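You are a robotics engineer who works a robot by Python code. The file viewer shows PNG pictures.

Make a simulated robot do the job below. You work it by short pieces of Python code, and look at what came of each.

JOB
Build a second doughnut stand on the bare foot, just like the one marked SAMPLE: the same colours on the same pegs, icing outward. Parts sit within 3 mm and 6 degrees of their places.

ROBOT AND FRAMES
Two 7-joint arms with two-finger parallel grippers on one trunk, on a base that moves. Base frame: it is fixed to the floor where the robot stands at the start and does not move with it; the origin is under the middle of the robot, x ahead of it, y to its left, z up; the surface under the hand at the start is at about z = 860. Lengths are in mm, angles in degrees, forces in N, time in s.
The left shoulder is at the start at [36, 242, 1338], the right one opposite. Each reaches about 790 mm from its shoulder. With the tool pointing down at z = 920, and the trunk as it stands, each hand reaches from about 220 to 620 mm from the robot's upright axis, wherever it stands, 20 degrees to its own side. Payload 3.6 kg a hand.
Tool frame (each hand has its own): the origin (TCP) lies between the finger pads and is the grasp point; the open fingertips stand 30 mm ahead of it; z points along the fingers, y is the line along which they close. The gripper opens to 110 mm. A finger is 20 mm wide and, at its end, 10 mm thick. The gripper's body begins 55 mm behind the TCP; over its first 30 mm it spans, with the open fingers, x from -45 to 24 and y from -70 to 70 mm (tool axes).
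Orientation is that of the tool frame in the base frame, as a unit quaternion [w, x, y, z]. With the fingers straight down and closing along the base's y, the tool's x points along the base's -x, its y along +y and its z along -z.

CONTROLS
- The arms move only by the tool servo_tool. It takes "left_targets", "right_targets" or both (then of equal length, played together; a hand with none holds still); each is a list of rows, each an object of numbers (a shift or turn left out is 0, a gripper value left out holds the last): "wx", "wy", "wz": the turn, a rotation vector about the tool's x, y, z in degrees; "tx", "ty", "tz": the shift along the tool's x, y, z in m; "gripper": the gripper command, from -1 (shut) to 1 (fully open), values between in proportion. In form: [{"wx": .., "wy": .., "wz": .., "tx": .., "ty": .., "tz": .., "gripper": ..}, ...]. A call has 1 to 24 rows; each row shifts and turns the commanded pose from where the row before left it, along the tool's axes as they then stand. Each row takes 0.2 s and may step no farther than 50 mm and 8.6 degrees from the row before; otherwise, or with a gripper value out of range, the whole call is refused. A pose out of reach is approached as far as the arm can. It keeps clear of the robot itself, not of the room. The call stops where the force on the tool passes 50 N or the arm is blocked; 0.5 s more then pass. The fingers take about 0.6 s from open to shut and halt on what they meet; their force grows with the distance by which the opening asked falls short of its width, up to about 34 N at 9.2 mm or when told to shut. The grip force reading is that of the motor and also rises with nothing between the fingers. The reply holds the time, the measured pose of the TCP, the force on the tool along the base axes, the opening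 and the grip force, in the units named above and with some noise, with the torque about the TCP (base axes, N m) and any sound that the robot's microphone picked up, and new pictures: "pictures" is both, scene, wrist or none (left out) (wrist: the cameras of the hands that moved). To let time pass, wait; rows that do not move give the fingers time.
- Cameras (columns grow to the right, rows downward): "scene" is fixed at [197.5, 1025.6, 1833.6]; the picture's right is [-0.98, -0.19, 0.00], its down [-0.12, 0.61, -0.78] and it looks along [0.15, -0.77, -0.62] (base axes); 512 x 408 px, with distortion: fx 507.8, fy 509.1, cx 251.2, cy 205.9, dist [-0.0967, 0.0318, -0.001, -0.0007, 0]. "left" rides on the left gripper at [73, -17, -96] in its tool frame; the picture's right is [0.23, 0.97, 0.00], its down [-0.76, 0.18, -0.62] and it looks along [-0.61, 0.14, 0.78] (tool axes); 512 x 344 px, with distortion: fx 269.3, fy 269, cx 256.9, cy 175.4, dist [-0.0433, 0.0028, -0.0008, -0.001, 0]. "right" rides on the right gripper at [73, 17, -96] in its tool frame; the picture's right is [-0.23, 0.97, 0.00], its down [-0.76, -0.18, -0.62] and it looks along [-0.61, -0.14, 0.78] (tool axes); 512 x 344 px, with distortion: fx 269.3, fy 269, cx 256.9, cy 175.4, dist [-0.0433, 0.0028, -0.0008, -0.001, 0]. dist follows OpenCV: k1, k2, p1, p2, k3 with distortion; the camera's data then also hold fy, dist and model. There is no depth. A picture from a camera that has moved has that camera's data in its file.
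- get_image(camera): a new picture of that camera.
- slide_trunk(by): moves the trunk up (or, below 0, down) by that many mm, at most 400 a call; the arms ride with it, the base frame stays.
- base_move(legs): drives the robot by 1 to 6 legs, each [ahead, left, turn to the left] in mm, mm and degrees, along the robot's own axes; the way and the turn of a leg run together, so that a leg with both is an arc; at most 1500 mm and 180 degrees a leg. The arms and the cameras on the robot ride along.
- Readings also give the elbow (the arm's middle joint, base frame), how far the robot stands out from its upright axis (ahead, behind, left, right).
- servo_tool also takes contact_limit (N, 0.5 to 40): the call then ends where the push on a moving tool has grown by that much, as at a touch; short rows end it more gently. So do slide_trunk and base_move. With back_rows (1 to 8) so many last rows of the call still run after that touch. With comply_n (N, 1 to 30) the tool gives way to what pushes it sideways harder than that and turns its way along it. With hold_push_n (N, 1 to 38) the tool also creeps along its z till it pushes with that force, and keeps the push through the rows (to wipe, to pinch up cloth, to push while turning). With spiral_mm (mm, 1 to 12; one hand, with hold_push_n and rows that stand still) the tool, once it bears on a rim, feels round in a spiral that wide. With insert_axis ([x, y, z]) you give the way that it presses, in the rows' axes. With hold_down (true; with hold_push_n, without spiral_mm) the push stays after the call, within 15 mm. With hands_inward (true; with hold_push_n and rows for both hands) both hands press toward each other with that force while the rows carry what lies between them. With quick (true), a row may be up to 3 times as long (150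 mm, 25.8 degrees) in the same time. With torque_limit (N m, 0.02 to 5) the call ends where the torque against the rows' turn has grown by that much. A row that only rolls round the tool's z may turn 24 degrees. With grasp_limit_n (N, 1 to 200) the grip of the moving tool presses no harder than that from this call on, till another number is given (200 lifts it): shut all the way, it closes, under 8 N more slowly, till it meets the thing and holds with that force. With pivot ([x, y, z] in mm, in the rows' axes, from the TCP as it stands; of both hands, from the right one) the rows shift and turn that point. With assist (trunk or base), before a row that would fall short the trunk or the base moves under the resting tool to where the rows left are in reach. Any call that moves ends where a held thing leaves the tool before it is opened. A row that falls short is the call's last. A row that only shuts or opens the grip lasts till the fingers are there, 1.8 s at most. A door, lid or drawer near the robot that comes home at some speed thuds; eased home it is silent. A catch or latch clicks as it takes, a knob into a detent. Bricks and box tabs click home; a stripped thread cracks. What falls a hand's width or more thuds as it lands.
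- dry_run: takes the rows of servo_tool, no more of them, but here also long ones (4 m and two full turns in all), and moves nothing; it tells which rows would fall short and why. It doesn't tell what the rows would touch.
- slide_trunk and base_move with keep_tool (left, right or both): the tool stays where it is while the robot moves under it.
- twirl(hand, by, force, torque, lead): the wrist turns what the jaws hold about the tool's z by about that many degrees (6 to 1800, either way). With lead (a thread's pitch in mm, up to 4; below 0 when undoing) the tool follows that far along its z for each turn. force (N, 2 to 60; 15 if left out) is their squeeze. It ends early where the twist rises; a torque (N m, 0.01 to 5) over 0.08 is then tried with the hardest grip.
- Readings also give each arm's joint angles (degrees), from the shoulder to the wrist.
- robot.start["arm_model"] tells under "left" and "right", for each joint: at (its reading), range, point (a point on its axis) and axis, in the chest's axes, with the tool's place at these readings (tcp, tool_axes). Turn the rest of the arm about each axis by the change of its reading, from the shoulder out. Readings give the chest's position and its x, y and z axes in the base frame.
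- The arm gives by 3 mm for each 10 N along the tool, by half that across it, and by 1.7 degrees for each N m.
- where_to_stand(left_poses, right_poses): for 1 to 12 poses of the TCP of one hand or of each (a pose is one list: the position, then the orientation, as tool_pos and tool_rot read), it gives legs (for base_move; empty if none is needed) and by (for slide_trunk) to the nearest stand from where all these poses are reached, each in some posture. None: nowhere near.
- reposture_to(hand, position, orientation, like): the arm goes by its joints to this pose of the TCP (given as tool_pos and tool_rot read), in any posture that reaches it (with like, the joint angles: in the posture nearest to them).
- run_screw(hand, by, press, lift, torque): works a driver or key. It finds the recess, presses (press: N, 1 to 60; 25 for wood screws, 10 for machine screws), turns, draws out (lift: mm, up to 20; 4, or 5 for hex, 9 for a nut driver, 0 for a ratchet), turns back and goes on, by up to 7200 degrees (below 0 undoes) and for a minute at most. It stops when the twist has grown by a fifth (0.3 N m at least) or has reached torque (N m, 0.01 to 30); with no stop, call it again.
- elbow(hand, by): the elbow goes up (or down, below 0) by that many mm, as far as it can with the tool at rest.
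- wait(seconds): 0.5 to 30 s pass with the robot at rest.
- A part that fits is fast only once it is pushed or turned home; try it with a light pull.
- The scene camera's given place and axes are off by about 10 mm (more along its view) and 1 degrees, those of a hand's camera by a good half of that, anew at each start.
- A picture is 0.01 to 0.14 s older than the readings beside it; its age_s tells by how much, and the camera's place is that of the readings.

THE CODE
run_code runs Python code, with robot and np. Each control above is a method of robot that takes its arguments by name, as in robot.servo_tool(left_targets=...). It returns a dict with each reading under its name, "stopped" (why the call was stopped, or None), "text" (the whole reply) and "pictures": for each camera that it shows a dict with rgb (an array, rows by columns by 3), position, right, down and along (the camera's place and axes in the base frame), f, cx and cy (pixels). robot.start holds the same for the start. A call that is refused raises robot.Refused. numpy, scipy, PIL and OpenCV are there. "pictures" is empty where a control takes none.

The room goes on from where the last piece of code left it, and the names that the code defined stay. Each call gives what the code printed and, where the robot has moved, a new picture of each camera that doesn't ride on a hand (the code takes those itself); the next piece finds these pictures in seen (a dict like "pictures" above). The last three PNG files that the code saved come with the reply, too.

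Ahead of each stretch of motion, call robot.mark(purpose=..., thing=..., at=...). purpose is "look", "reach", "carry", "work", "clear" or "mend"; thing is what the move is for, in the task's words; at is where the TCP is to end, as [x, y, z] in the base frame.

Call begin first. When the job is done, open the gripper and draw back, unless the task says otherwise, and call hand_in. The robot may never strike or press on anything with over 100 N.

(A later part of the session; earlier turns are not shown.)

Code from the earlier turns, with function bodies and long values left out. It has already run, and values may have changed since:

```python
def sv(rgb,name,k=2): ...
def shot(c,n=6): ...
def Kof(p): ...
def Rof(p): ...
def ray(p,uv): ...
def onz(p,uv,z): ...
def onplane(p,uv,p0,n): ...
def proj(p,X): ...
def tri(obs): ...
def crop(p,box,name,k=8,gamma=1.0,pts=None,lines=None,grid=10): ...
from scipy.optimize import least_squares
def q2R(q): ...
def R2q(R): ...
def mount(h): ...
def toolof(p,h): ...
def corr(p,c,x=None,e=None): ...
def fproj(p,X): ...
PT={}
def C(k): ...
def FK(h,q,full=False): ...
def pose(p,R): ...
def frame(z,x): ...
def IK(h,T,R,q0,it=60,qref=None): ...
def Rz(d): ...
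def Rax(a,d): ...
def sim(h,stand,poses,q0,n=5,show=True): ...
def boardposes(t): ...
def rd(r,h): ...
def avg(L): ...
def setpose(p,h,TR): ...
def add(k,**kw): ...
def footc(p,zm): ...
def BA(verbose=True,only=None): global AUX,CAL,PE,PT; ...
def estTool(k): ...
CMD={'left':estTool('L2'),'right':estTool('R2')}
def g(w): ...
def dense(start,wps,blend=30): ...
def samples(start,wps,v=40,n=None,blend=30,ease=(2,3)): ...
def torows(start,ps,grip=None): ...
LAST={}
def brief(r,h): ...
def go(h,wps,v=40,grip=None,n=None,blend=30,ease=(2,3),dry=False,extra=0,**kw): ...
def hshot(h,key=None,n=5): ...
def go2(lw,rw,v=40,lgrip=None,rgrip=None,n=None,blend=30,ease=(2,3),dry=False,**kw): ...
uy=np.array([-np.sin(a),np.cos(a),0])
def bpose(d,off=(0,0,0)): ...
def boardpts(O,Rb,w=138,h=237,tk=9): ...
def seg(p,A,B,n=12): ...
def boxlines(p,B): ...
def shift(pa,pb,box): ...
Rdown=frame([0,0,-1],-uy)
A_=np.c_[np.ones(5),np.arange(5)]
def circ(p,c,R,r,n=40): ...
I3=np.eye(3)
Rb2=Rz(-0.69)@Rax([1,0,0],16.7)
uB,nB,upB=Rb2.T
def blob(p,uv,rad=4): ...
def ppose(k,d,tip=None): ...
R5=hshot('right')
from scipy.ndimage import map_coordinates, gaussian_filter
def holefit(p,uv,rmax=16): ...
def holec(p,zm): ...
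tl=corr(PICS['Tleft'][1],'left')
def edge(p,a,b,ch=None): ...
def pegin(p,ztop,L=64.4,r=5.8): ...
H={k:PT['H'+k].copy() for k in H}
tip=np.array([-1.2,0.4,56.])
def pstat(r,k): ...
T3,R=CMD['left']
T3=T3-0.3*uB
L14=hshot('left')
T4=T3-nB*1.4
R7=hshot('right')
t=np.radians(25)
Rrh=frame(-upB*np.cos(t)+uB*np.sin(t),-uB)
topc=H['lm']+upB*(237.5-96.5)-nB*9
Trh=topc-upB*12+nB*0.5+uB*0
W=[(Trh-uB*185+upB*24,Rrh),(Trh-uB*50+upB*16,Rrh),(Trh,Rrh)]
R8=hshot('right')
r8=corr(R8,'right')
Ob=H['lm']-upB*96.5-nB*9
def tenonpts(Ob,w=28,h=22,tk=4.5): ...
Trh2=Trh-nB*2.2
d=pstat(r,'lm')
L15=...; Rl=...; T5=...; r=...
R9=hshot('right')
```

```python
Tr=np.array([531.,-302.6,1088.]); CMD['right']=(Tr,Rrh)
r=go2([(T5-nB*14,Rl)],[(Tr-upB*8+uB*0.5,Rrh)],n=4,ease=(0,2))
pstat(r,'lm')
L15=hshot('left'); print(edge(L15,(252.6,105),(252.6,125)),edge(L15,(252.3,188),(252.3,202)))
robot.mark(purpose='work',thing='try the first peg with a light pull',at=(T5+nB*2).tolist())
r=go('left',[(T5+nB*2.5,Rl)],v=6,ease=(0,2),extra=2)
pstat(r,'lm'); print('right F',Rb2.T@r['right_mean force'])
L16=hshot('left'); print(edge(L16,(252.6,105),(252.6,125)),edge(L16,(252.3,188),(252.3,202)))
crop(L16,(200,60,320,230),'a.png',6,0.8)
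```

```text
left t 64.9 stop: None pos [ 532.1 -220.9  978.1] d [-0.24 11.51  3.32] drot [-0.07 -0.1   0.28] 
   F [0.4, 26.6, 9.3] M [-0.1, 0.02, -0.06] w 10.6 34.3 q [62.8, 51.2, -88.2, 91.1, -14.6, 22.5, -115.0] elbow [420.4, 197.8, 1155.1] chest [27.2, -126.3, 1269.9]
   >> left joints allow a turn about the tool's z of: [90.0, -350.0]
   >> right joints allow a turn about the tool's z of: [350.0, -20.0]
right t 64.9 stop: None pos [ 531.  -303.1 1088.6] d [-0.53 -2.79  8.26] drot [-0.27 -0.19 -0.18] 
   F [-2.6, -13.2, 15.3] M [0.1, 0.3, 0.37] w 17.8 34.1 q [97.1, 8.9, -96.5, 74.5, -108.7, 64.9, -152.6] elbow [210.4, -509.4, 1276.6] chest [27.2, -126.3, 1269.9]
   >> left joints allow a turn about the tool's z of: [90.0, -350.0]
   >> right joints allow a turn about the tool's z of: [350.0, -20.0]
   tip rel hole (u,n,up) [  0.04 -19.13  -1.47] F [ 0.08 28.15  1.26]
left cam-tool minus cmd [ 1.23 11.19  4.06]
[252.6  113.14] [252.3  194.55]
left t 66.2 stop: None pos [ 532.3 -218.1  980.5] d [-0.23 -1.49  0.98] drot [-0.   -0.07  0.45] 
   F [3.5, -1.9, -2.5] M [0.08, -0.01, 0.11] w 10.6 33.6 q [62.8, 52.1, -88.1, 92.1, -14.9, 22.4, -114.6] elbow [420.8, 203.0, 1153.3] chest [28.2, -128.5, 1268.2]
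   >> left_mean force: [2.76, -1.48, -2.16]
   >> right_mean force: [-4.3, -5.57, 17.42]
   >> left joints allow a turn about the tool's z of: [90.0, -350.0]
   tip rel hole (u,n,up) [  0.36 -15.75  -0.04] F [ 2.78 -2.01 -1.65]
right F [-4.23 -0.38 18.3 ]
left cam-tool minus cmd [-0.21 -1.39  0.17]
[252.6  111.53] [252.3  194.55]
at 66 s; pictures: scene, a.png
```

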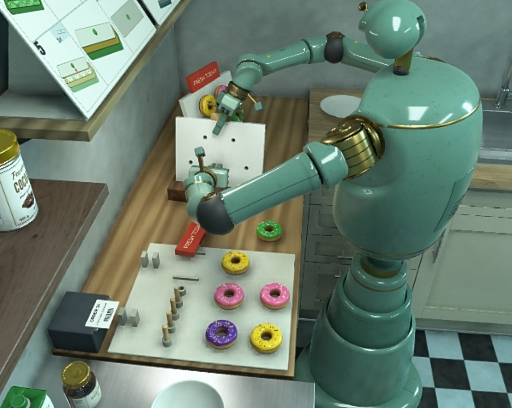

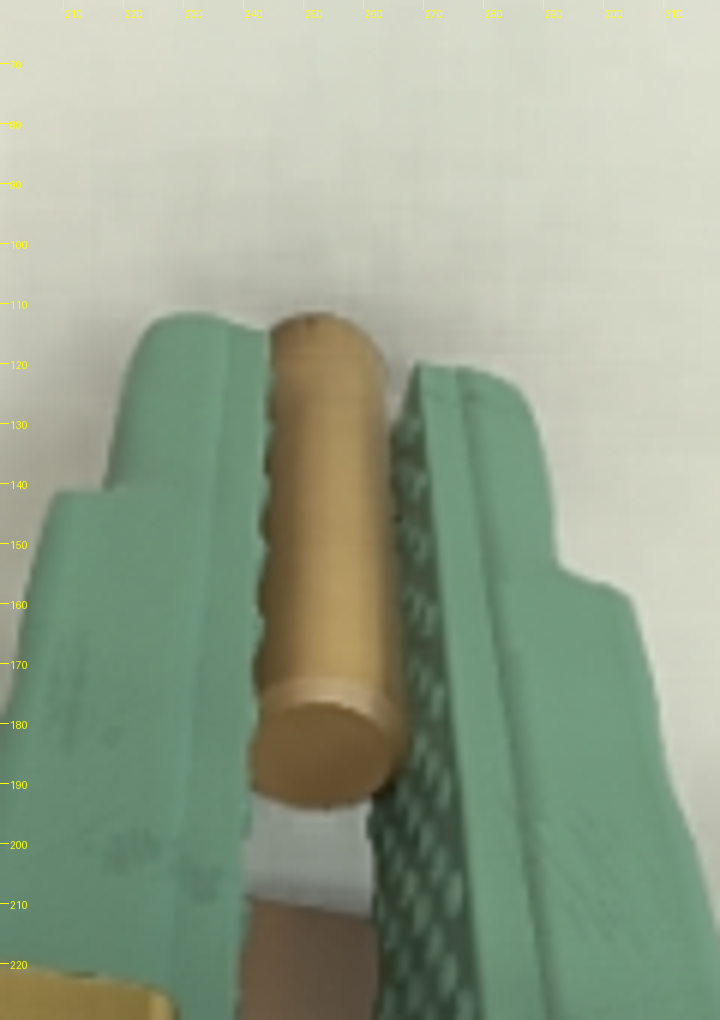

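```python
robot.mark(purpose='work',thing='seat the first peg',at=T5.tolist())
T6=T5-nB*2.5+uB*0.4-upB*0.3
r=go('left',[(T6,Rl)],v=2.5,ease=(0,0)); pstat(r,'lm')
L17=hshot('left'); print(edge(L17,(252.6,105),(252.6,125)))
robot.mark(purpose='clear',thing='first peg',at=(T6+nB*55).tolist())
r=robot.servo_tool(left_targets=[{'gripper':g(32)}]); LAST['r']=r
r=go('left',[(T6+nB*55,Rl)],v=25,ease=(1,0))
L18=hshot('left')
pegs=list(A_@np.linalg.lstsq(A_,np.array([PT['peg%d'%i] for i in range(1,6)]),rcond=None)[0])
def topeg(i):
    robot.mark(purpose='reach',thing=['first','second','third','fourth','fifth'][i]+' peg',at=(pegs[i]+[0,0,-8.5]).tolist())
    T=CMD['left'][0]
    mid=np.array([(T[0]+pegs[i][0])/2,(T[1]+pegs[i][1])/2,max(1015,(T[2]+985)/2)])
    r=go('left',[(mid,Rax([1,0,0],-33)@Rz(-2)@Rdown),(pegs[i]+[0,-8,62],Rdown),(pegs[i]+[0,0,42],Rdown)],v=40,blend=60,ease=(1,3))
    return hshot('left')
Lp=topeg(1)
lp=corr(Lp,'left')
crop(L18,(150,30,380,200),'a.png',6,0.8)
crop(Lp,(180,50,330,220),'b.png',6,1,lines=[circ(lp,pegs[1],I3,6),circ(lp,pegs[2],I3,6)])
```

```text
left t 67.0 stop: None pos [ 531.9 -219.6  980.5] d [-0.97  1.71  2.71] drot [-0.07 -0.1   0.28] 
   F [1.0, 4.8, 1.7] M [0.02, 0.01, 0.02] w 10.6 34.0 q [62.6, 51.6, -87.9, 91.5, -14.9, 22.7, -114.8] elbow [420.7, 196.2, 1153.4] chest [27.9, -128.1, 1269.4]
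   >> left joints allow a turn about the tool's z of: [90.0, -350.0]
   tip rel hole (u,n,up) [ -0.17 -17.2    0.46] F [0.94 5.1  0.25]
left cam-tool minus cmd [-0.14  1.59  2.59]
[252.6  112.94]
left t 69.9 stop: None pos [ 534.1 -169.9  994.3] d [ 0.59 -1.26  0.7 ] drot [-0.   -0.13  0.1 ] 
   F [-1.0, -0.1, -0.2] M [0.03, 0.02, 0.01] w 31.9 0.0 q [61.9, 60.1, -86.7, 96.2, -16.5, 27.2, -115.6] elbow [407.7, 239.2, 1172.3] chest [28.0, -128.4, 1269.4]
   >> left joints allow a turn about the tool's z of: [80.0, -340.0]
left cam-tool minus cmd [ 0.74 -2.53  0.58]
left t 72.9 stop: None pos [523.2 230.9 972.3] d [-2.53 -0.89  0.06] drot [-0.01  0.16  0.22] 
   F [0.8, 0.4, 0.4] M [-0.01, -0.04, -0.06] w 31.9 0.1 q [106.5, 97.8, -119.6, 104.6, -121.3, 86.9, -76.7] elbow [282.9, 364.0, 1247.6] chest [28.2, -128.3, 1268.9]
   >> left joints allow a turn about the tool's z of: [90.0, -250.0]
left cam-tool minus cmd [-3.26  1.03  1.06]
at 73 s; pictures: scene, a.png, b.png
```

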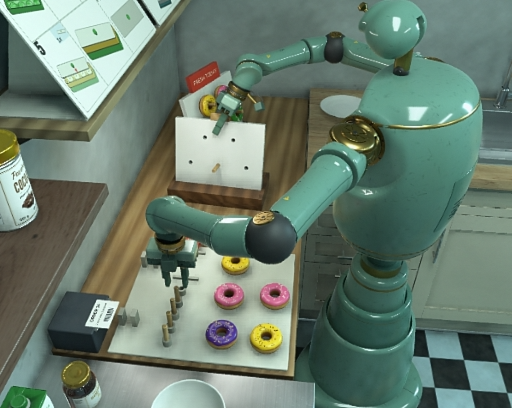

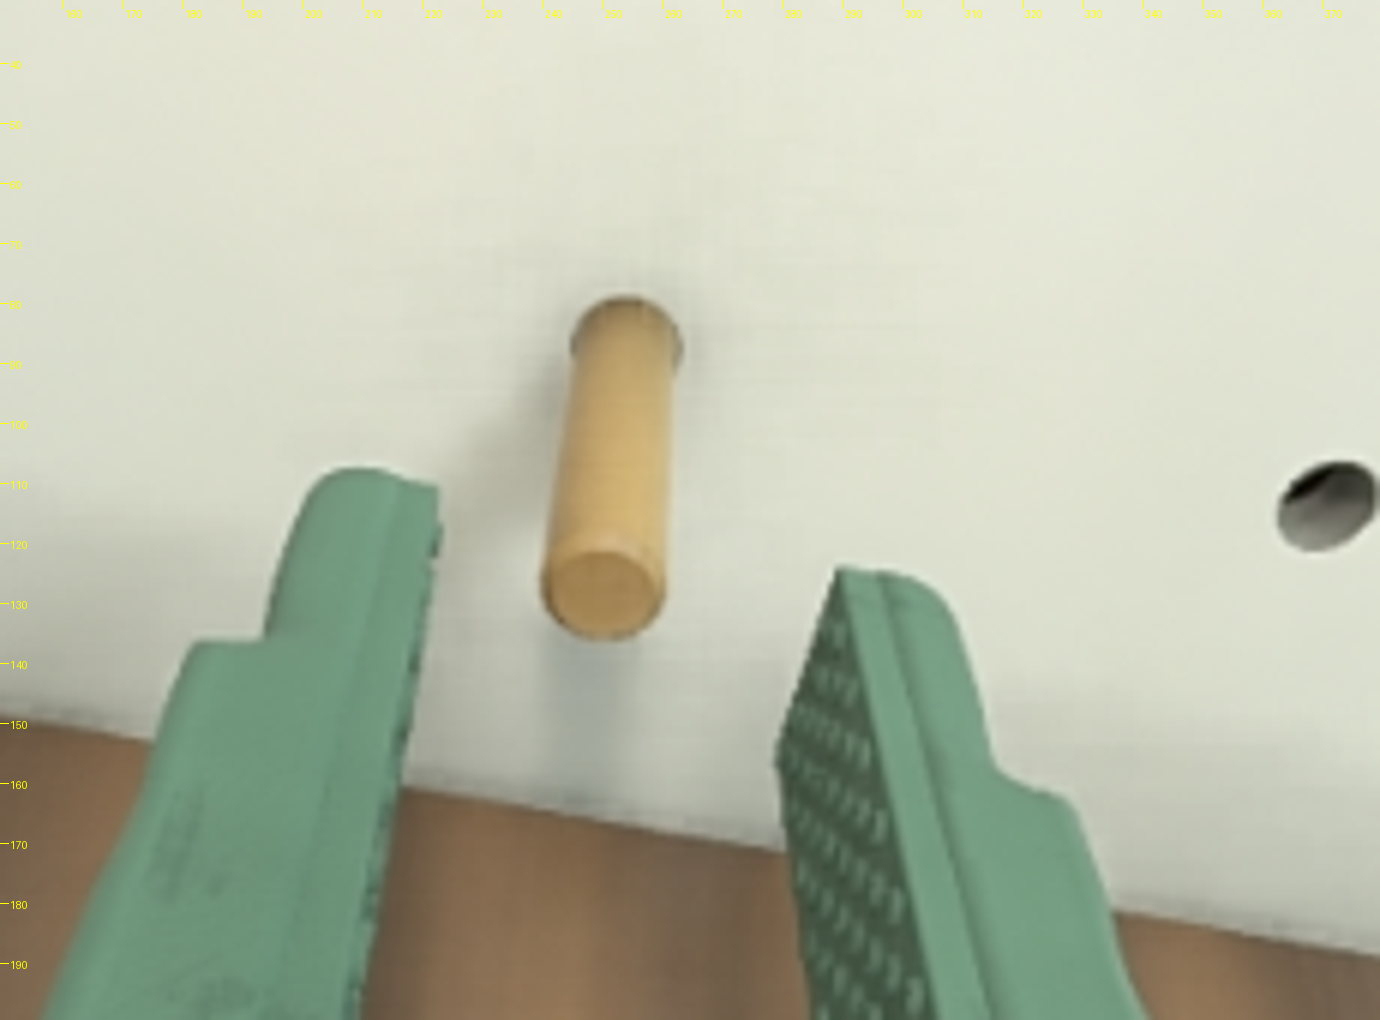

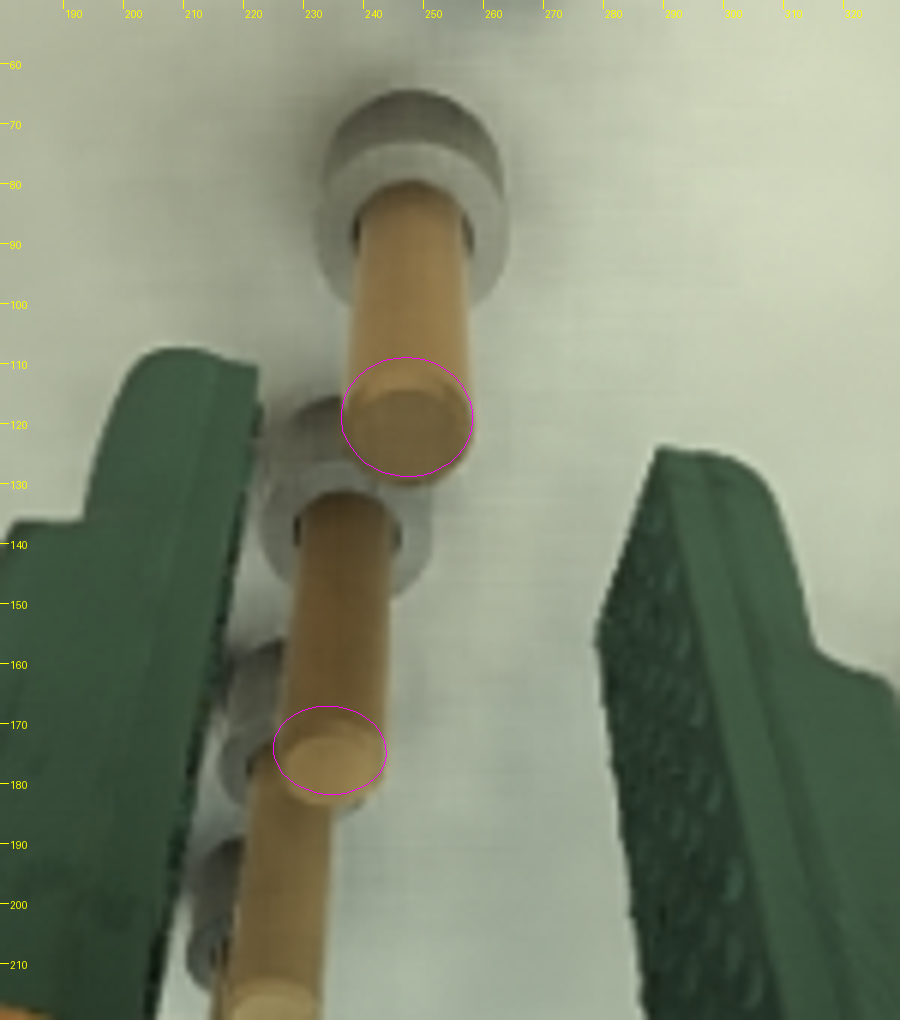

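```python
def findholes(p,keys,cam=None):
    cam=corr(p,'left') if cam is None else cam; out={}
    for k in keys:
        uv=fproj(cam,H[k])[0]
        if not(14<uv[0]<498 and 14<uv[1]<215): continue
        G=gaussian_filter(p['rgb'].mean(2),3); u0,v0=int(uv[0]),int(uv[1])
        rad=np.linalg.norm(circ(cam,H[k],np.c_[uB,upB],6.2)-uv,axis=1).max()
        c=uv
        for it in range(3):
            pts=holefit(p,c,rad+3.5)
            X=np.array([(Rb2.T@(onplane(cam,q,H[k],nB)-H[k]))[[0,2]] for q in pts])
            s=least_squares(lambda x:np.linalg.norm(X-x,axis=1)-6.17,X.mean(0),loss='cauchy',f_scale=0.2)
            c=fproj(cam,H[k]+uB*s.x[0]+upB*s.x[1])[0]
        out[k]=c; print('   hole',k,'offset',s.x,'inliers',int((abs(s.fun)<0.35).sum()))
    return out
def holeintool(p,k,hs):
    cam=corr(p,'left')
    f=lambda x:np.r_[np.concatenate([(fproj(cam,H[k]+Rz(x[3])@(H[j]-H[k])+x[:3])[0]-hs[j])/.2 for j in hs]),x[:3]/1.0,x[3]/0.25]
    s=least_squares(f,np.zeros(4)); T,R=toolof(p,'left'); print('   board shift',s.x,'res',s.fun[:-4]*.2)
    return R.T@(H[k]+s.x[:3]-T),s.x
hs=findholes(L18,['ll','lr']); ht,sh=holeintool(L18,'lm',hs); print(ht,fproj(tl,ht))
e=onz(tl,(248.2,128.5),ht[2]-51.5); print('peg end',e,'tilt',np.degrees((e-ht)[:2]/51.5))
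def pegtop(p):
    cam=corr(p,'left'); return cam
def grabpeg(i,p):
    cam=corr(p,'left'); uv=fproj(cam,pegs[i])[0]
    eL=edge(p,uv+[-15,-12],uv+[-6,-12]);eR=edge(p,uv+[6,-12],uv+[15,-12]);eT=edge(p,fproj(cam,pegs[i]-[0,0,64.5]-uy*10)[0]+[0,-6],fproj(cam,pegs[i]-[0,0,64.5]-uy*10)[0]+[0,6])
    print('   peg side',(eL[0]+eR[0])/2-uv[0],'cup',eT-fproj(cam,pegs[i]-[0,0,64.5]-uy*10)[0])
    CMD['left']=toolof(p,'left')
    Tg=pegs[i]+[0,0,-9]+uy*0.5
    r=go('left',[(Tg+[0,0,36],Rdown),(Tg,Rdown)],v=22,ease=(1,2),grip={-2:24})
    r=robot.servo_tool(left_targets=[{'gripper':-1}]); LAST['r']=r; brief(r,'left')
    q=hshot('left'); ztip=toolof(q,'left')[0][2]-865.7; print('   ztip',ztip)
    return r,q,ztip
def tohole(i,k,d=34):
    robot.mark(purpose='carry',thing=['first','second','third','fourth','fifth'][i]+' peg into its hole in the board',at=ppose(k,-14)[0].tolist())
    Tg=CMD['left'][0]; Te=ppose(k,65)[0]
    mid=np.array([(Tg[0]+Te[0])/2,(Tg[1]+Te[1])/2,max(1018,(Te[2]+990)/2)])
    r=go('left',[(Tg+[0,0,60],Rdown),(mid,Rax([1,0,0],-42)@Rz(-3)@Rdown),ppose(k,65),ppose(k,d)],v=38,blend=45)
    return hshot('left')
for k in H: H[k]=H[k]+sh[:3]*0.7
r,Lg,ztip=grabpeg(1,Lp)
if 9<r['left_gripper_width']<13:
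    Lh=tohole(1,'ll')
    hs=findholes(Lh,['ll','lr']); ht,sh=holeintool(Lh,'ll',hs); print(ht)
    print(edge(Lh,(252.6,100),(252.6,112)),edge(Lh,(252.3,188),(252.3,202)))
    crop(Lh,(200,60,320,230),'a.png',6,0.8,lines=[circ(tl,ht,I3,6.2)]); sv(Lh['rgb'],'b.png',2)
```

```text
hole ll offset [0.21 1.03] inliers 48
   hole lr offset [2.44 1.33] inliers 46
   board shift [ 1.   -2.17 -0.27  0.13] res [-0.04 -0.    0.07  0.06]
[-0.06  0.87 91.91] [[253.89  87.95]]
peg end [-4.08 -1.61 40.41] tilt [-4.48 -2.75]
   peg side 0.252808988764059 cup [ 0.   -0.35]
left t 74.1 stop: None pos [526.1 231.9 921.2] d [ 0.41 -0.39 -0.04] drot [-0.07 -0.41  0.14] 
   F [-0.1, 1.0, 0.0] M [0.04, 0.0, 0.03] w 23.9 0.0 q [101.5, 92.7, -125.9, 100.1, -116.1, 71.9, -70.4] elbow [303.6, 353.8, 1249.8] chest [28.2, -128.3, 1268.9]
   >> left joints allow a turn about the tool's z of: [100.0, -240.0]
left t 74.7 stop: None pos [527.2 232.1 921.1] d [ 1.51 -0.19 -0.14] drot [ 0.01 -0.16  0.14] 
   F [0.8, -0.1, 1.0] M [-0.02, -0.01, 0.01] w 10.8 34.0 q [101.5, 92.5, -126.0, 99.5, -115.5, 72.1, -71.0] elbow [305.8, 354.8, 1250.7] chest [28.2, -128.3, 1268.9]
   >> left_mean force: [0.33, -0.16, 0.41]
   >> right_mean force: [-2.68, -5.7, 16.71]
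   >> left joints allow a turn about the tool's z of: [100.0, -240.0]
left cam-tool minus cmd [ 1.72  1.54 -1.34]
   ztip 54.79953549081904
left t 78.4 stop: None pos [ 623.4 -174.8  994.2] d [ 0.02 -1.72 -0.15] drot [ 0.27 -0.03 -0.3 ] 
   F [0.1, 0.5, 0.8] M [0.01, -0.02, 0.0] w 10.8 33.7 q [70.5, 49.6, -92.7, 69.9, -16.6, 46.3, -121.4] elbow [433.0, 185.0, 1176.6] chest [28.4, -128.7, 1269.9]
   >> left joints allow a turn about the tool's z of: [70.0, -330.0]
left cam-tool minus cmd [ 1.04 -1.11  0.15]
   hole ll offset [1.43 0.63] inliers 48
   hole lr offset [1.84 1.25] inliers 48
   board shift [1.41 0.09 0.88 0.25] res [ 0.07 -0.05 -0.05  0.08]
[-0.34 -0.77 88.3 ]
[252.6  104.03] [252.3  196.46]
at 78 s; pictures: scene, a.png, b.png
```

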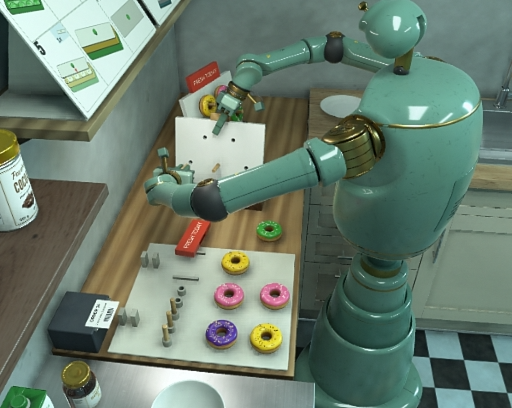

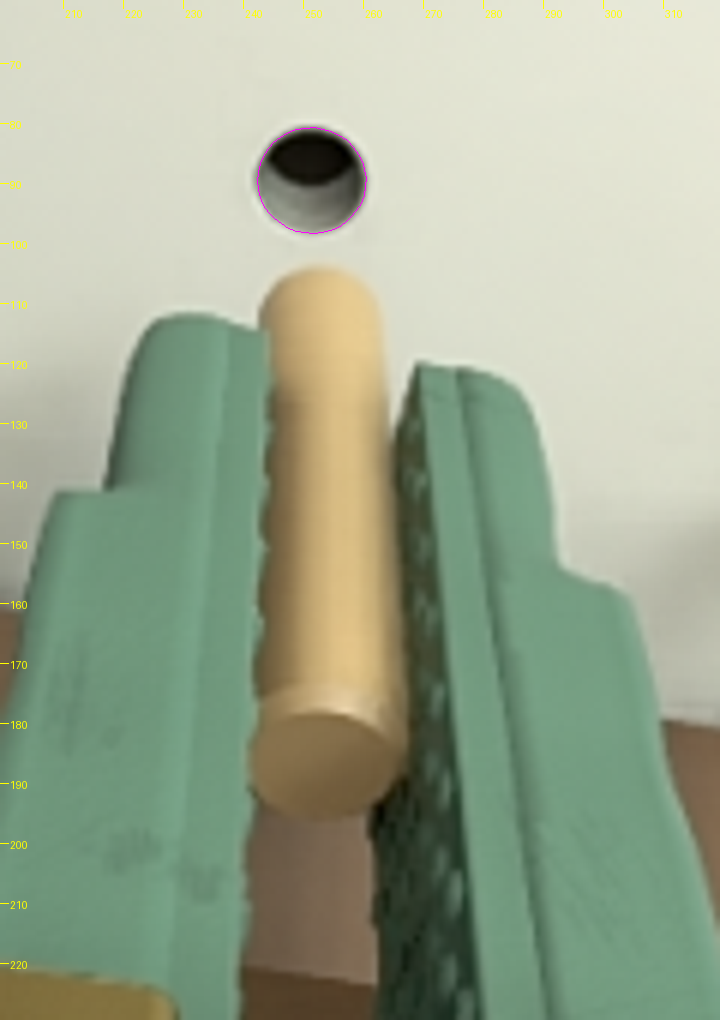

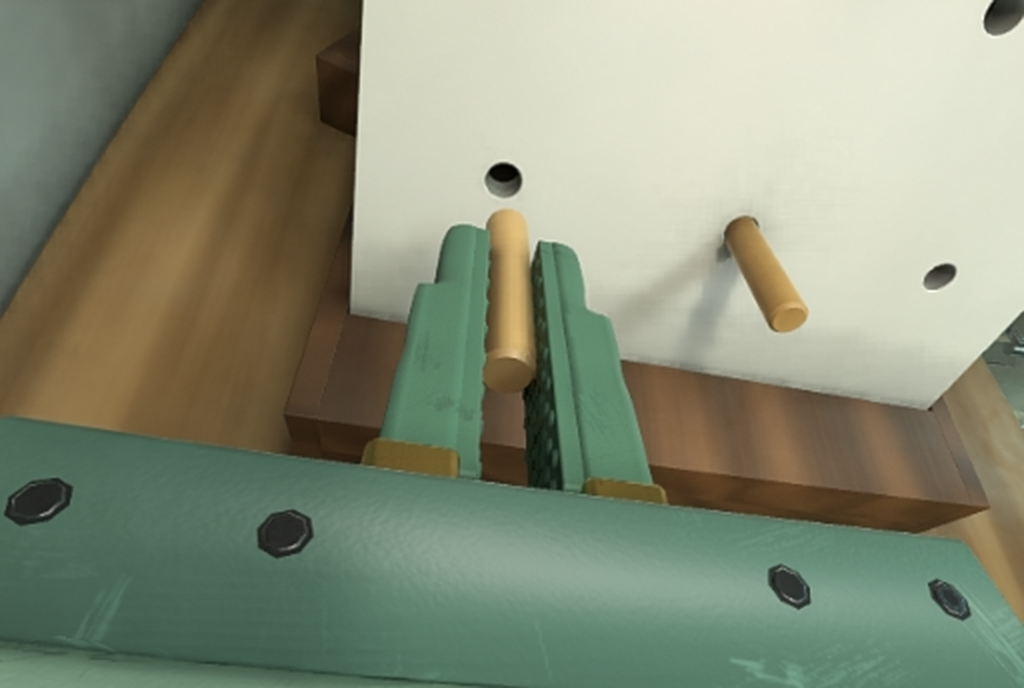

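```python
crop(Lh,(350,95,420,180),'a.png',10,0.8,grid=5)
def relcam(p,keys,k0='lm'):
    hs=findholes(p,keys); cam=corr(p,'left')
    f=lambda x:np.r_[np.concatenate([(fproj(cam,H[j]+x[:3])[0]-hs[j])/.2 for j in hs]),x[:3]/1.5]
    s=least_squares(f,np.zeros(3)); cam['position']=cam['position']-s.x; print(s.x); return cam
c1=relcam(L18,['ll','lr']);c2=relcam(Lh,['ll','lr'])
X,e=tri([(c1,(250.2,128.5)),(c2,(394.3,158.7))]); d=Rb2.T@(X-H['lm']); print(d,e,np.degrees(d[[0,2]]/d[1]))
```

```text
hole ll offset [0.1  0.22] inliers 48
   hole lr offset [0.89 0.53] inliers 48
[ 0.38 -0.76 -0.16]
   hole ll offset [1.43 0.63] inliers 48
   hole lr offset [1.84 1.25] inliers 48
[ 1.39 -0.47  0.7 ]
[ 1.1  50.85 -3.6 ] [0.3, 0.3] [ 1.24 -4.06]
at 78 s; pictures: a.png
```

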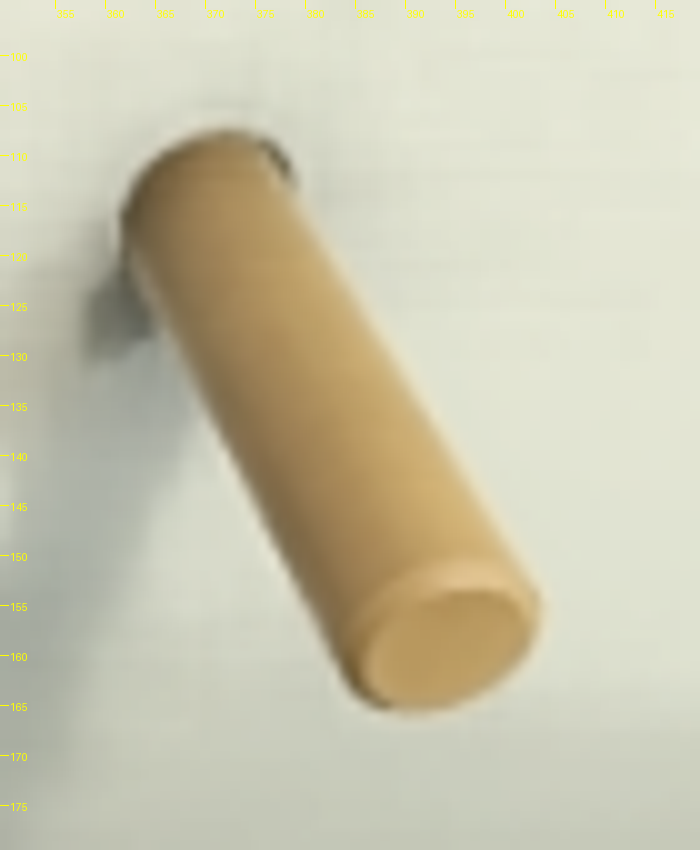

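```python
ORD=['first','second','third','fourth','fifth']
def insert(i,k,p,keys,ztip):
    global tip
    hs=findholes(p,keys); ht,sh=holeintool(p,k,hs)
    v=edge(p,(252.6,100.5),(252.6,112))[1]
    tip=np.array([-1.1-((v-103.72)-0.68*(56.1-ztip))/1.55,0.3,ztip]); print('   tip',tip,'hole',ht)
    T,R=toolof(p,'left'); CMD['left']=(T-sh[:3],R)
    robot.mark(purpose='carry',thing=ORD[i]+' peg into its hole in the board',at=ppose(k,-14)[0].tolist())
    r=go('left',[ppose(k,10),ppose(k,-22)],v=4.5,ease=(0,0),blend=3,contact_limit=9)
    d=pstat(r,k); q=hshot('left'); m=edge(q,(252.6,100),(252.6,125))[1]
    o,dr=ray(tl,(252.6,m)); zf=o[2]+dr[2]*(tip[0]+6.0-o[0])/dr[0]; print('   mouth v',m,'depth',ztip-zf,'top',edge(q,(252.3,188),(252.3,204))[1])
    for j in H: H[j]=H[j]+0.35*sh[:3]
    return r,q,ztip-zf
r,Lq,dep=insert(1,'ll',Lh,['ll','lr'],ztip)
crop(Lq,(200,60,320,230),'a.png',6,0.8)
```

```text
hole ll offset [1.43 0.63] inliers 48
   hole lr offset [1.84 1.25] inliers 48
   board shift [1.41 0.09 0.88 0.25] res [ 0.07 -0.05 -0.05  0.08]
   tip [-0.73  0.3  54.8 ] hole [-0.34 -0.77 88.3 ]
left t 81.2 stop: stopped in row 12 (left hand): the force on the tool changed by as much as was asked; the commanded pose now lies on the row's line, as far along as the tool got pos [ 624.7 -210.4  981.5] d [ 2.08 17.32  4.04] drot [-0.2  -0.11  0.27] 
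   F [0.3, 2.3, 0.3] M [0.02, 0.0, 0.01] w 10.8 34.1 q [69.2, 43.8, -91.4, 65.5, -16.1, 43.9, -121.0] elbow [440.8, 154.0, 1161.8] chest [28.7, -127.7, 1270.5]
   >> left joints allow a turn about the tool's z of: [60.0, -330.0]
   >> stopped in row 12 (left hand): the force on the tool changed by as much as was asked; the commanded pose now lies on the row's line, as far along as the tool got
   tip rel hole (u,n,up) [ 2.15 -4.23 -0.93] F [ 0.27  2.29 -0.37]
left cam-tool minus cmd [0.8  0.56 0.19]
   mouth v 103.21285140562249 depth 1.2682709491044761 top 200.27672955974842
at 81 s; pictures: scene, a.png
```

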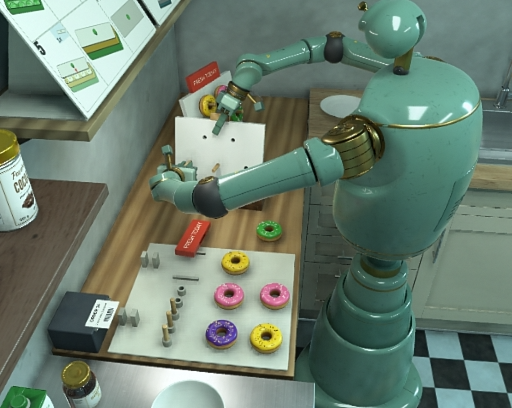

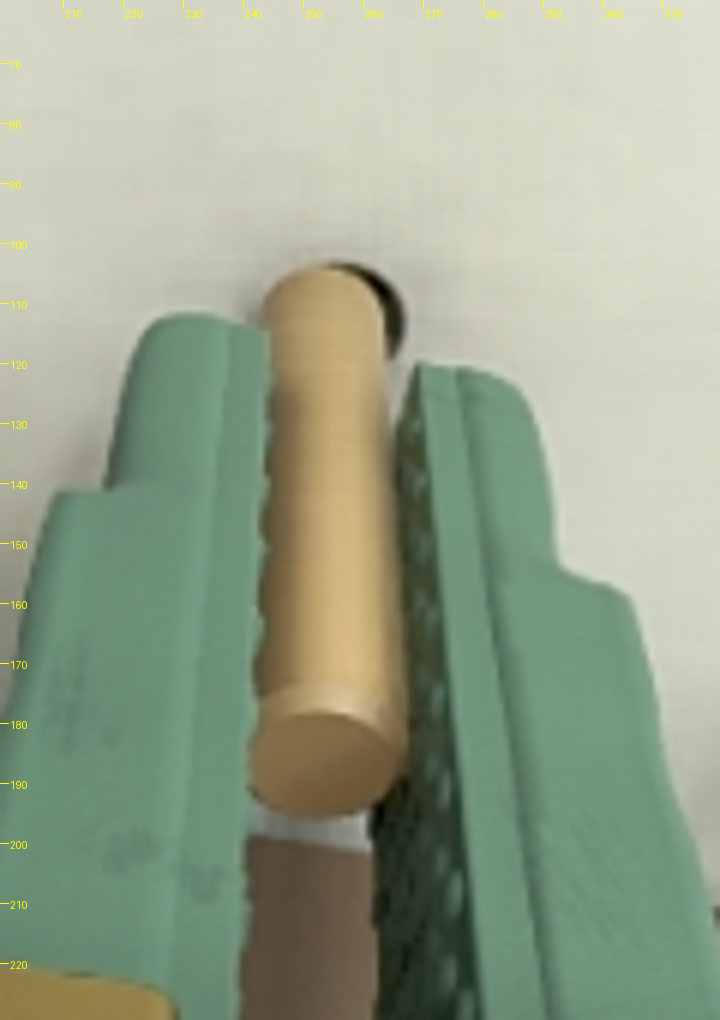

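```python
def depthof(q,ztip):
    m=edge(q,(252.6,100),(252.6,125))[1]
    o,dr=ray(tl,(252.6,m)); zf=o[2]+dr[2]*(tip[0]+6.0-o[0])/dr[0]; print('   mouth v',m,'depth',ztip-zf); return ztip-zf
def nudge(k,du,dup,ztip):
    T,R=CMD['left']; T2=T+du*uB+dup*upB
    r=go('left',[(T2+nB*0.4,R),(T2-nB*20,R)],v=2.5,ease=(1,0),blend=0.1,contact_limit=9)
    pstat(r,k); q=hshot('left'); return r,q,depthof(q,ztip)
r,Lq,dep=nudge('ll',-1.7,0.4,ztip)
crop(Lq,(200,60,320,230),'a.png',6,0.8)
```

```text
left t 83.8 stop: stopped in row 10 (left hand): the force on the tool changed by as much as was asked; the commanded pose now lies on the row's line, as far along as the tool got pos [ 623.2 -222.6  979.5] d [0.43 7.05 3.36] drot [-0.11  0.02 -0.11] 
   F [0.1, 2.6, -0.1] M [0.02, -0.01, -0.01] w 10.8 34.5 q [68.7, 41.7, -90.9, 64.2, -16.2, 43.2, -120.8] elbow [439.2, 145.4, 1157.3] chest [29.0, -127.7, 1270.6]
   >> left joints allow a turn about the tool's z of: [60.0, -330.0]
   >> stopped in row 10 (left hand): the force on the tool changed by as much as was asked; the commanded pose now lies on the row's line, as far along as the tool got
   tip rel hole (u,n,up) [  0.19 -16.63   0.49] F [ 0.07  2.46 -0.84]
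left cam-tool minus cmd [ 0.83 -1.14 -0.13]
   mouth v 113.55421686746988 depth 14.491461655058572
at 84 s; pictures: scene, a.png
```

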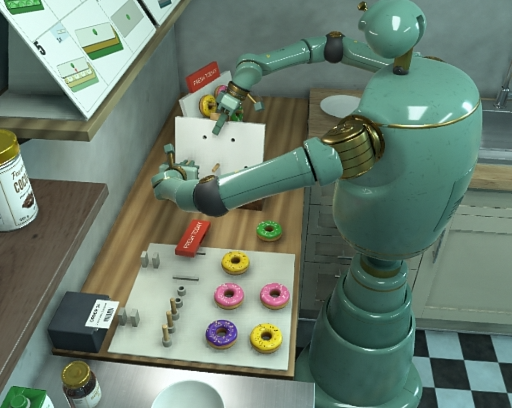

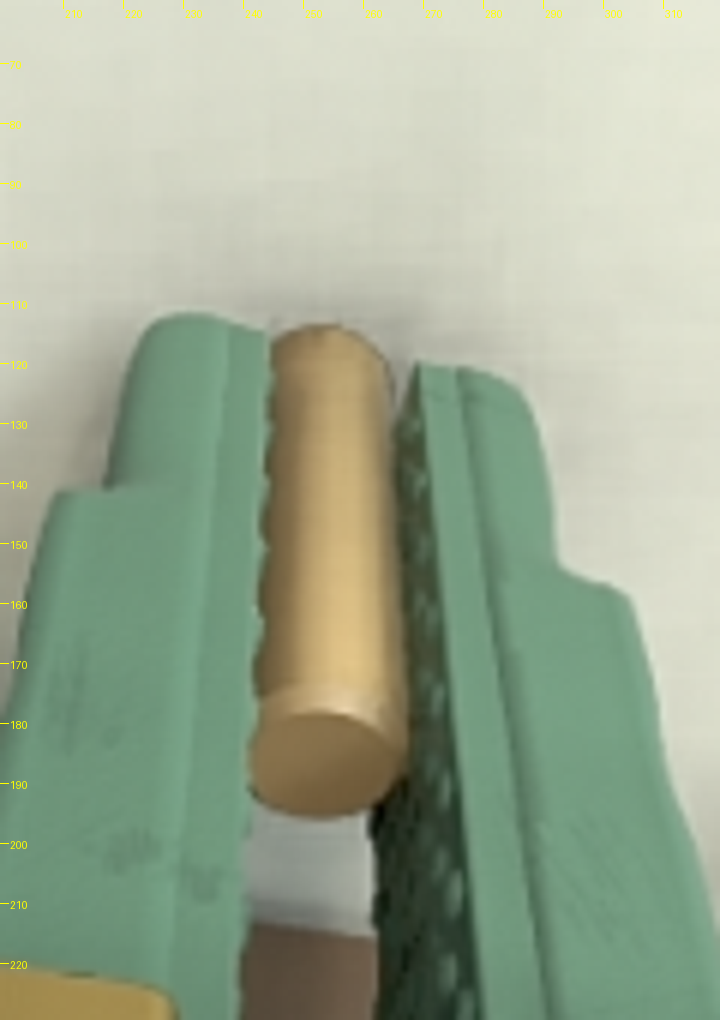

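```python
def release(i):
    T,R=CMD['left']
    robot.mark(purpose='clear',thing=ORD[i]+' peg',at=(T+nB*55).tolist())
    r=robot.servo_tool(left_targets=[{'gripper':g(32)}]); LAST['r']=r
    r=go('left',[(T+nB*55,R)],v=25,ease=(1,0))
    return hshot('left',n=3)
def grabpeg(i,p):
    cam=corr(p,'left'); uv=fproj(cam,pegs[i])[0]
    eL=edge(p,uv+[-15,-12],uv+[-6,-12]);eR=edge(p,uv+[6,-12],uv+[15,-12]);c0=fproj(cam,pegs[i]-[0,0,64.5]-uy*10)[0];eT=edge(p,c0+[0,-6],c0+[0,6])
    du=(eL[0]+eR[0])/2-uv[0]; dv=eT[1]-c0[1]; print('   peg side',du,'cup',dv)
    assert abs(du)<4 and abs(dv)<4.5
    T,R=toolof(p,'left'); T=T-R@np.array([0,(du-0.3)*0.55,0])+np.array([0.7,0,0])
    CMD['left']=(T,avg([(T,R),CMD['left']])[1])
    Tg=pegs[i]+[0,0,-8.5]+uy*0.3
    r=go('left',[(Tg+[0,0,36],Rdown),(Tg,Rdown)],v=22,ease=(1,2),grip={-2:24})
    r=robot.servo_tool(left_targets=[{'gripper':-1}]); LAST['r']=r; brief(r,'left')
    q=hshot('left'); ztip=(2*toolof(q,'left')[0][2]+Tg[2])/3-865.7; print('   ztip',ztip)
    return r,q,ztip
def tohole(i,k,d=30):
    robot.mark(purpose='carry',thing=ORD[i]+' peg into its hole in the board',at=ppose(k,-14)[0].tolist())
    Tg=CMD['left'][0]; Te=ppose(k,75)[0]
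    mid=np.array([(Tg[0]+Te[0])/2,(Tg[1]+Te[1])/2,max(1018,(Te[2]+990)/2)])
    r=go('left',[(Tg+[0,0,60],Rdown),(mid,Rax([1,0,0],-42)@Rz(-3)@Rdown),ppose(k,75),ppose(k,d)],v=38,blend=45,ease=(2,5))
    return hshot('left')
def insert(i,k,p,keys,ztip,bias=0.9):
    global tip
    hs=findholes(p,keys); ht,sh=holeintool(p,k,hs)
    v=edge(p,(252.6,101.3),(252.6,112))[1]
    tip=np.array([-1.2-((v-103.72)-0.68*(56.1-ztip))/1.55,0.3-bias,ztip]); print('   v',v,'tip',tip,'hole',ht)
    assert abs(tip[0])<3 and np.abs(sh[:3]).max()<4
    T,R=toolof(p,'left'); Rc_=avg([(T,R),CMD['left']])[1]
    CMD['left']=(T-sh[:3]+(R-Rc_)@tip,Rc_)
    robot.mark(purpose='carry',thing=ORD[i]+' peg into its hole in the board',at=ppose(k,-14)[0].tolist())
    r=go('left',[ppose(k,12),ppose(k,-22)],v=4.5,ease=(0,0),blend=3,contact_limit=9)
    d=pstat(r,k); q=hshot('left')
    for j in H: H[j]=H[j]+0.35*sh[:3]
    return r,q,depthof(q,ztip)
tip=np.array([-0.8,0.3,55.5])
Lr=release(1); Lp=topeg(2); r,Lg,ztip=grabpeg(2,Lp)
if 9<r['left_gripper_width']<13:
    Lh=tohole(2,'lr')
    hs=findholes(Lh,['lr']); ht,sh=holeintool(Lh,'lr',hs); print(ht)
    crop(Lh,(200,60,320,230),'a.png',6,0.8,lines=[circ(tl,ht,I3,6.2)]); sv(Lh['rgb'],'b.png',2); sv(Lr['rgb'],'c.png',2)
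```

```text
left t 85.8 stop: None pos [ 622.1 -172.4  995.5] d [-1.73 -2.48  0.2 ] drot [ 0.05 -0.08  0.16] 
   F [-0.7, 0.3, 0.2] M [-0.02, 0.02, -0.02] w 31.8 0.1 q [69.0, 50.5, -90.4, 71.4, -17.7, 45.2, -120.4] elbow [431.2, 188.9, 1170.0] chest [29.0, -127.9, 1270.6]
   >> left joints allow a turn about the tool's z of: [70.0, -330.0]
left cam-tool minus cmd [-1.7  -2.5  -0.57]
left t 89.7 stop: None pos [520.8 269.4 971.5] d [-2.34 -2.25 -0.73] drot [-0.01  0.16  0.3 ] 
   F [0.2, 0.6, 0.4] M [-0.02, 0.0, 0.03] w 31.8 0.1 q [104.3, 101.3, -117.4, 101.3, -120.7, 86.5, -83.3] elbow [262.0, 371.3, 1248.4] chest [28.8, -127.7, 1271.0]
   >> left joints allow a turn about the tool's z of: [90.0, -280.0]
left cam-tool minus cmd [-2.72 -0.47 -0.85]
   peg side -0.842313585291123 cup 0.4537815126050475
left t 90.9 stop: None pos [524.6 270.6 923.8] d [ 1.48 -1.35  2.07] drot [ 0.08  0.08 -0.02] 
   F [0.4, 0.3, 0.2] M [0.02, -0.01, -0.04] w 23.6 0.2 q [101.0, 96.3, -124.8, 96.5, -114.6, 72.7, -78.5] elbow [289.5, 363.9, 1253.6] chest [28.9, -127.6, 1271.0]
   >> left joints allow a turn about the tool's z of: [90.0, -250.0]
left t 91.6 stop: None pos [525.1 270.7 924.1] d [ 1.98 -1.25  2.37] drot [ 0.08  0.08 -0.02] 
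   F [-0.4, -0.6, 0.3] M [0.01, 0.02, 0.0] w 11.0 33.9 q [101.0, 96.3, -124.7, 96.4, -114.5, 72.7, -78.6] elbow [289.5, 363.9, 1253.6] chest [28.9, -127.7, 1271.0]
   >> left_mean force: [-0.04, -0.12, 0.35]
   >> right_mean force: [-0.99, 0.06, 0.79]
   >> left joints allow a turn about the tool's z of: [90.0, -250.0]
left cam-tool minus cmd [1.96 0.6  1.61]
   ztip 57.35860316058677
left t 95.6 stop: None pos [ 445.5 -176.7  993.9] d [ 1.32 -1.78  0.73] drot [-0.08  0.2  -0.27] 
   F [-1.2, 0.8, -0.5] M [0.02, -0.02, 0.03] w 11.0 34.0 q [60.4, 64.1, -93.2, 114.5, 11.8, 11.3, -139.3] elbow [394.3, 261.6, 1174.7] chest [29.4, -128.6, 1269.8]
   >> left joints allow a turn about the tool's z of: [100.0, -360.0]
left cam-tool minus cmd [ 0.82 -0.53  0.42]
   hole lr offset [1.2  0.92] inliers 48
   board shift [ 1.14 -0.61  0.61  0.  ] res [0.03 0.03]
[-0.95 -0.28 84.96]
at 96 s; pictures: scene, a.png, b.png, c.png
```

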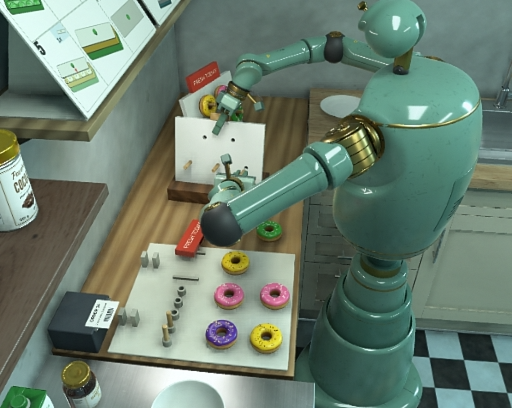

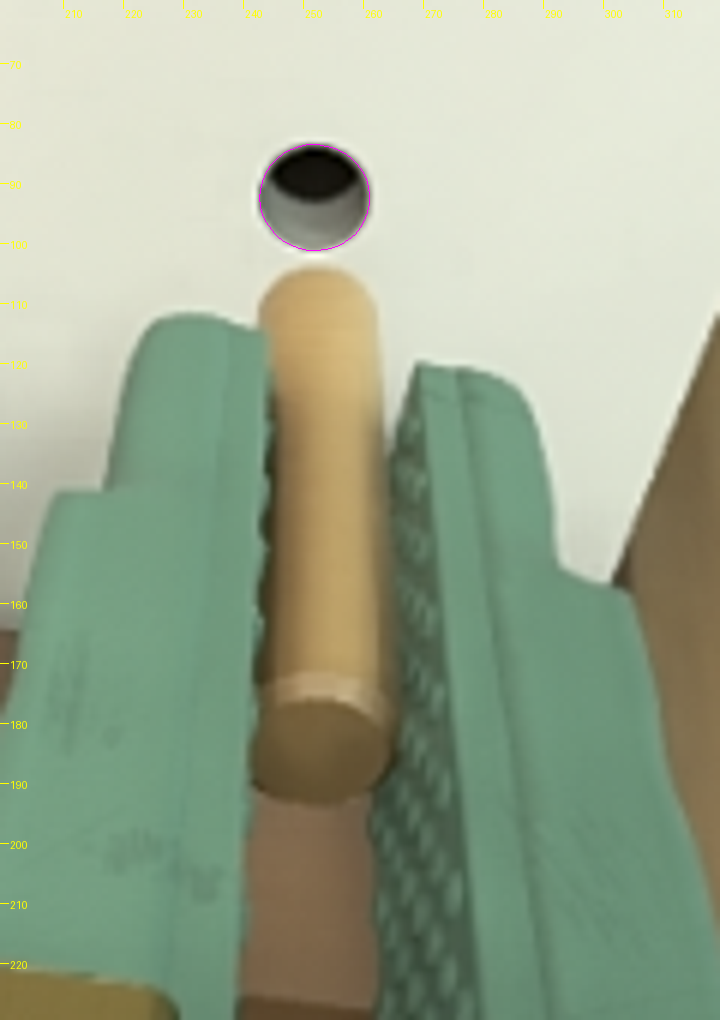

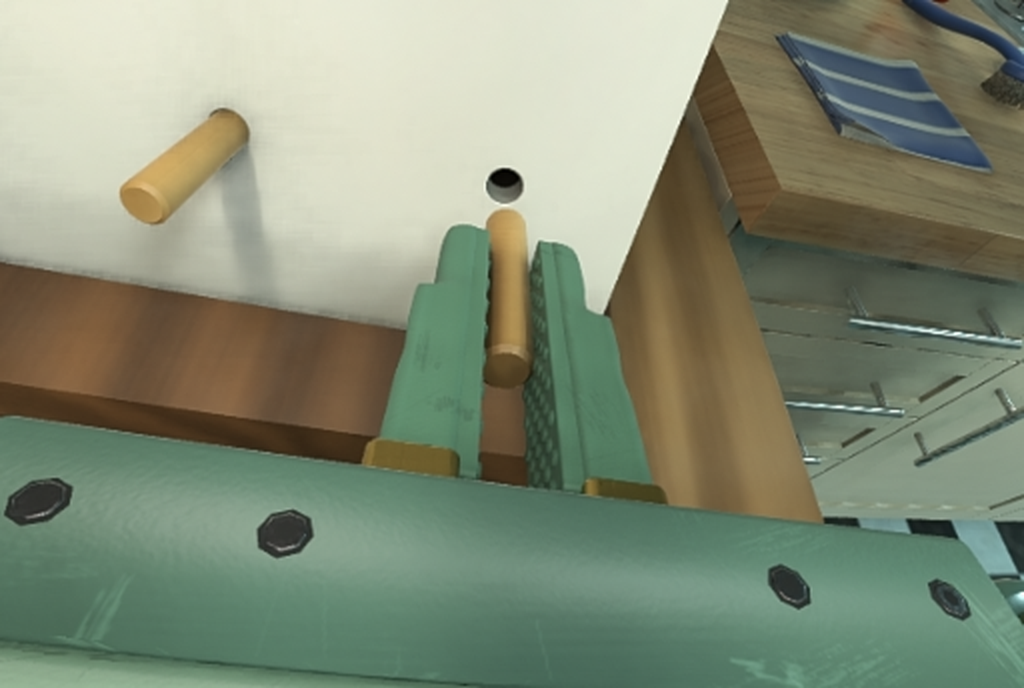

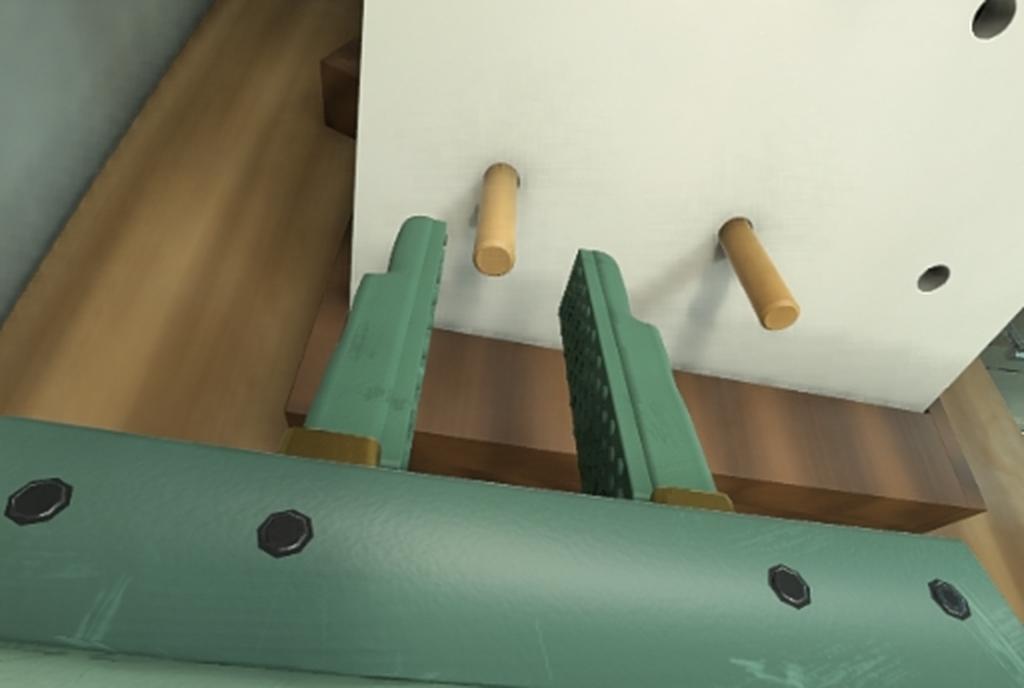

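```python
r,Lq,dep=insert(2,'lr',Lh,['lr'],ztip,bias=0.9)
crop(Lq,(200,60,320,230),'a.png',6,0.8)
```

```text
hole lr offset [1.2  0.92] inliers 48
   board shift [ 1.14 -0.61  0.61  0.  ] res [0.03 0.03]
   v 101.40094339622641 tip [-0.26 -0.6  57.36] hole [-0.95 -0.28 84.96]
left t 98.9 stop: stopped in row 12 (left hand): the force on the tool changed by as much as was asked; the commanded pose now lies on the row's line, as far along as the tool got pos [ 442.4 -219.5  978.8] d [-0.3   3.27  0.56] drot [ 0.03 -0.37  0.46] 
   F [1.1, 3.3, 1.4] M [-0.05, -0.04, 0.05] w 11.0 34.4 q [57.1, 56.1, -89.2, 110.6, 12.5, 5.5, -138.4] elbow [402.5, 225.6, 1148.7] chest [29.4, -127.9, 1269.8]
   >> left joints allow a turn about the tool's z of: [110.0, -360.0]
   >> stopped in row 12 (left hand): the force on the tool changed by as much as was asked; the commanded pose now lies on the row's line, as far along as the tool got
   tip rel hole (u,n,up) [  0.21 -18.7   -0.43] F [1.06 3.58 0.39]
left cam-tool minus cmd [1.47 1.58 0.65]
   mouth v 112.34939759036145 depth 16.613242105863492
at 99 s; pictures: scene, a.png
```

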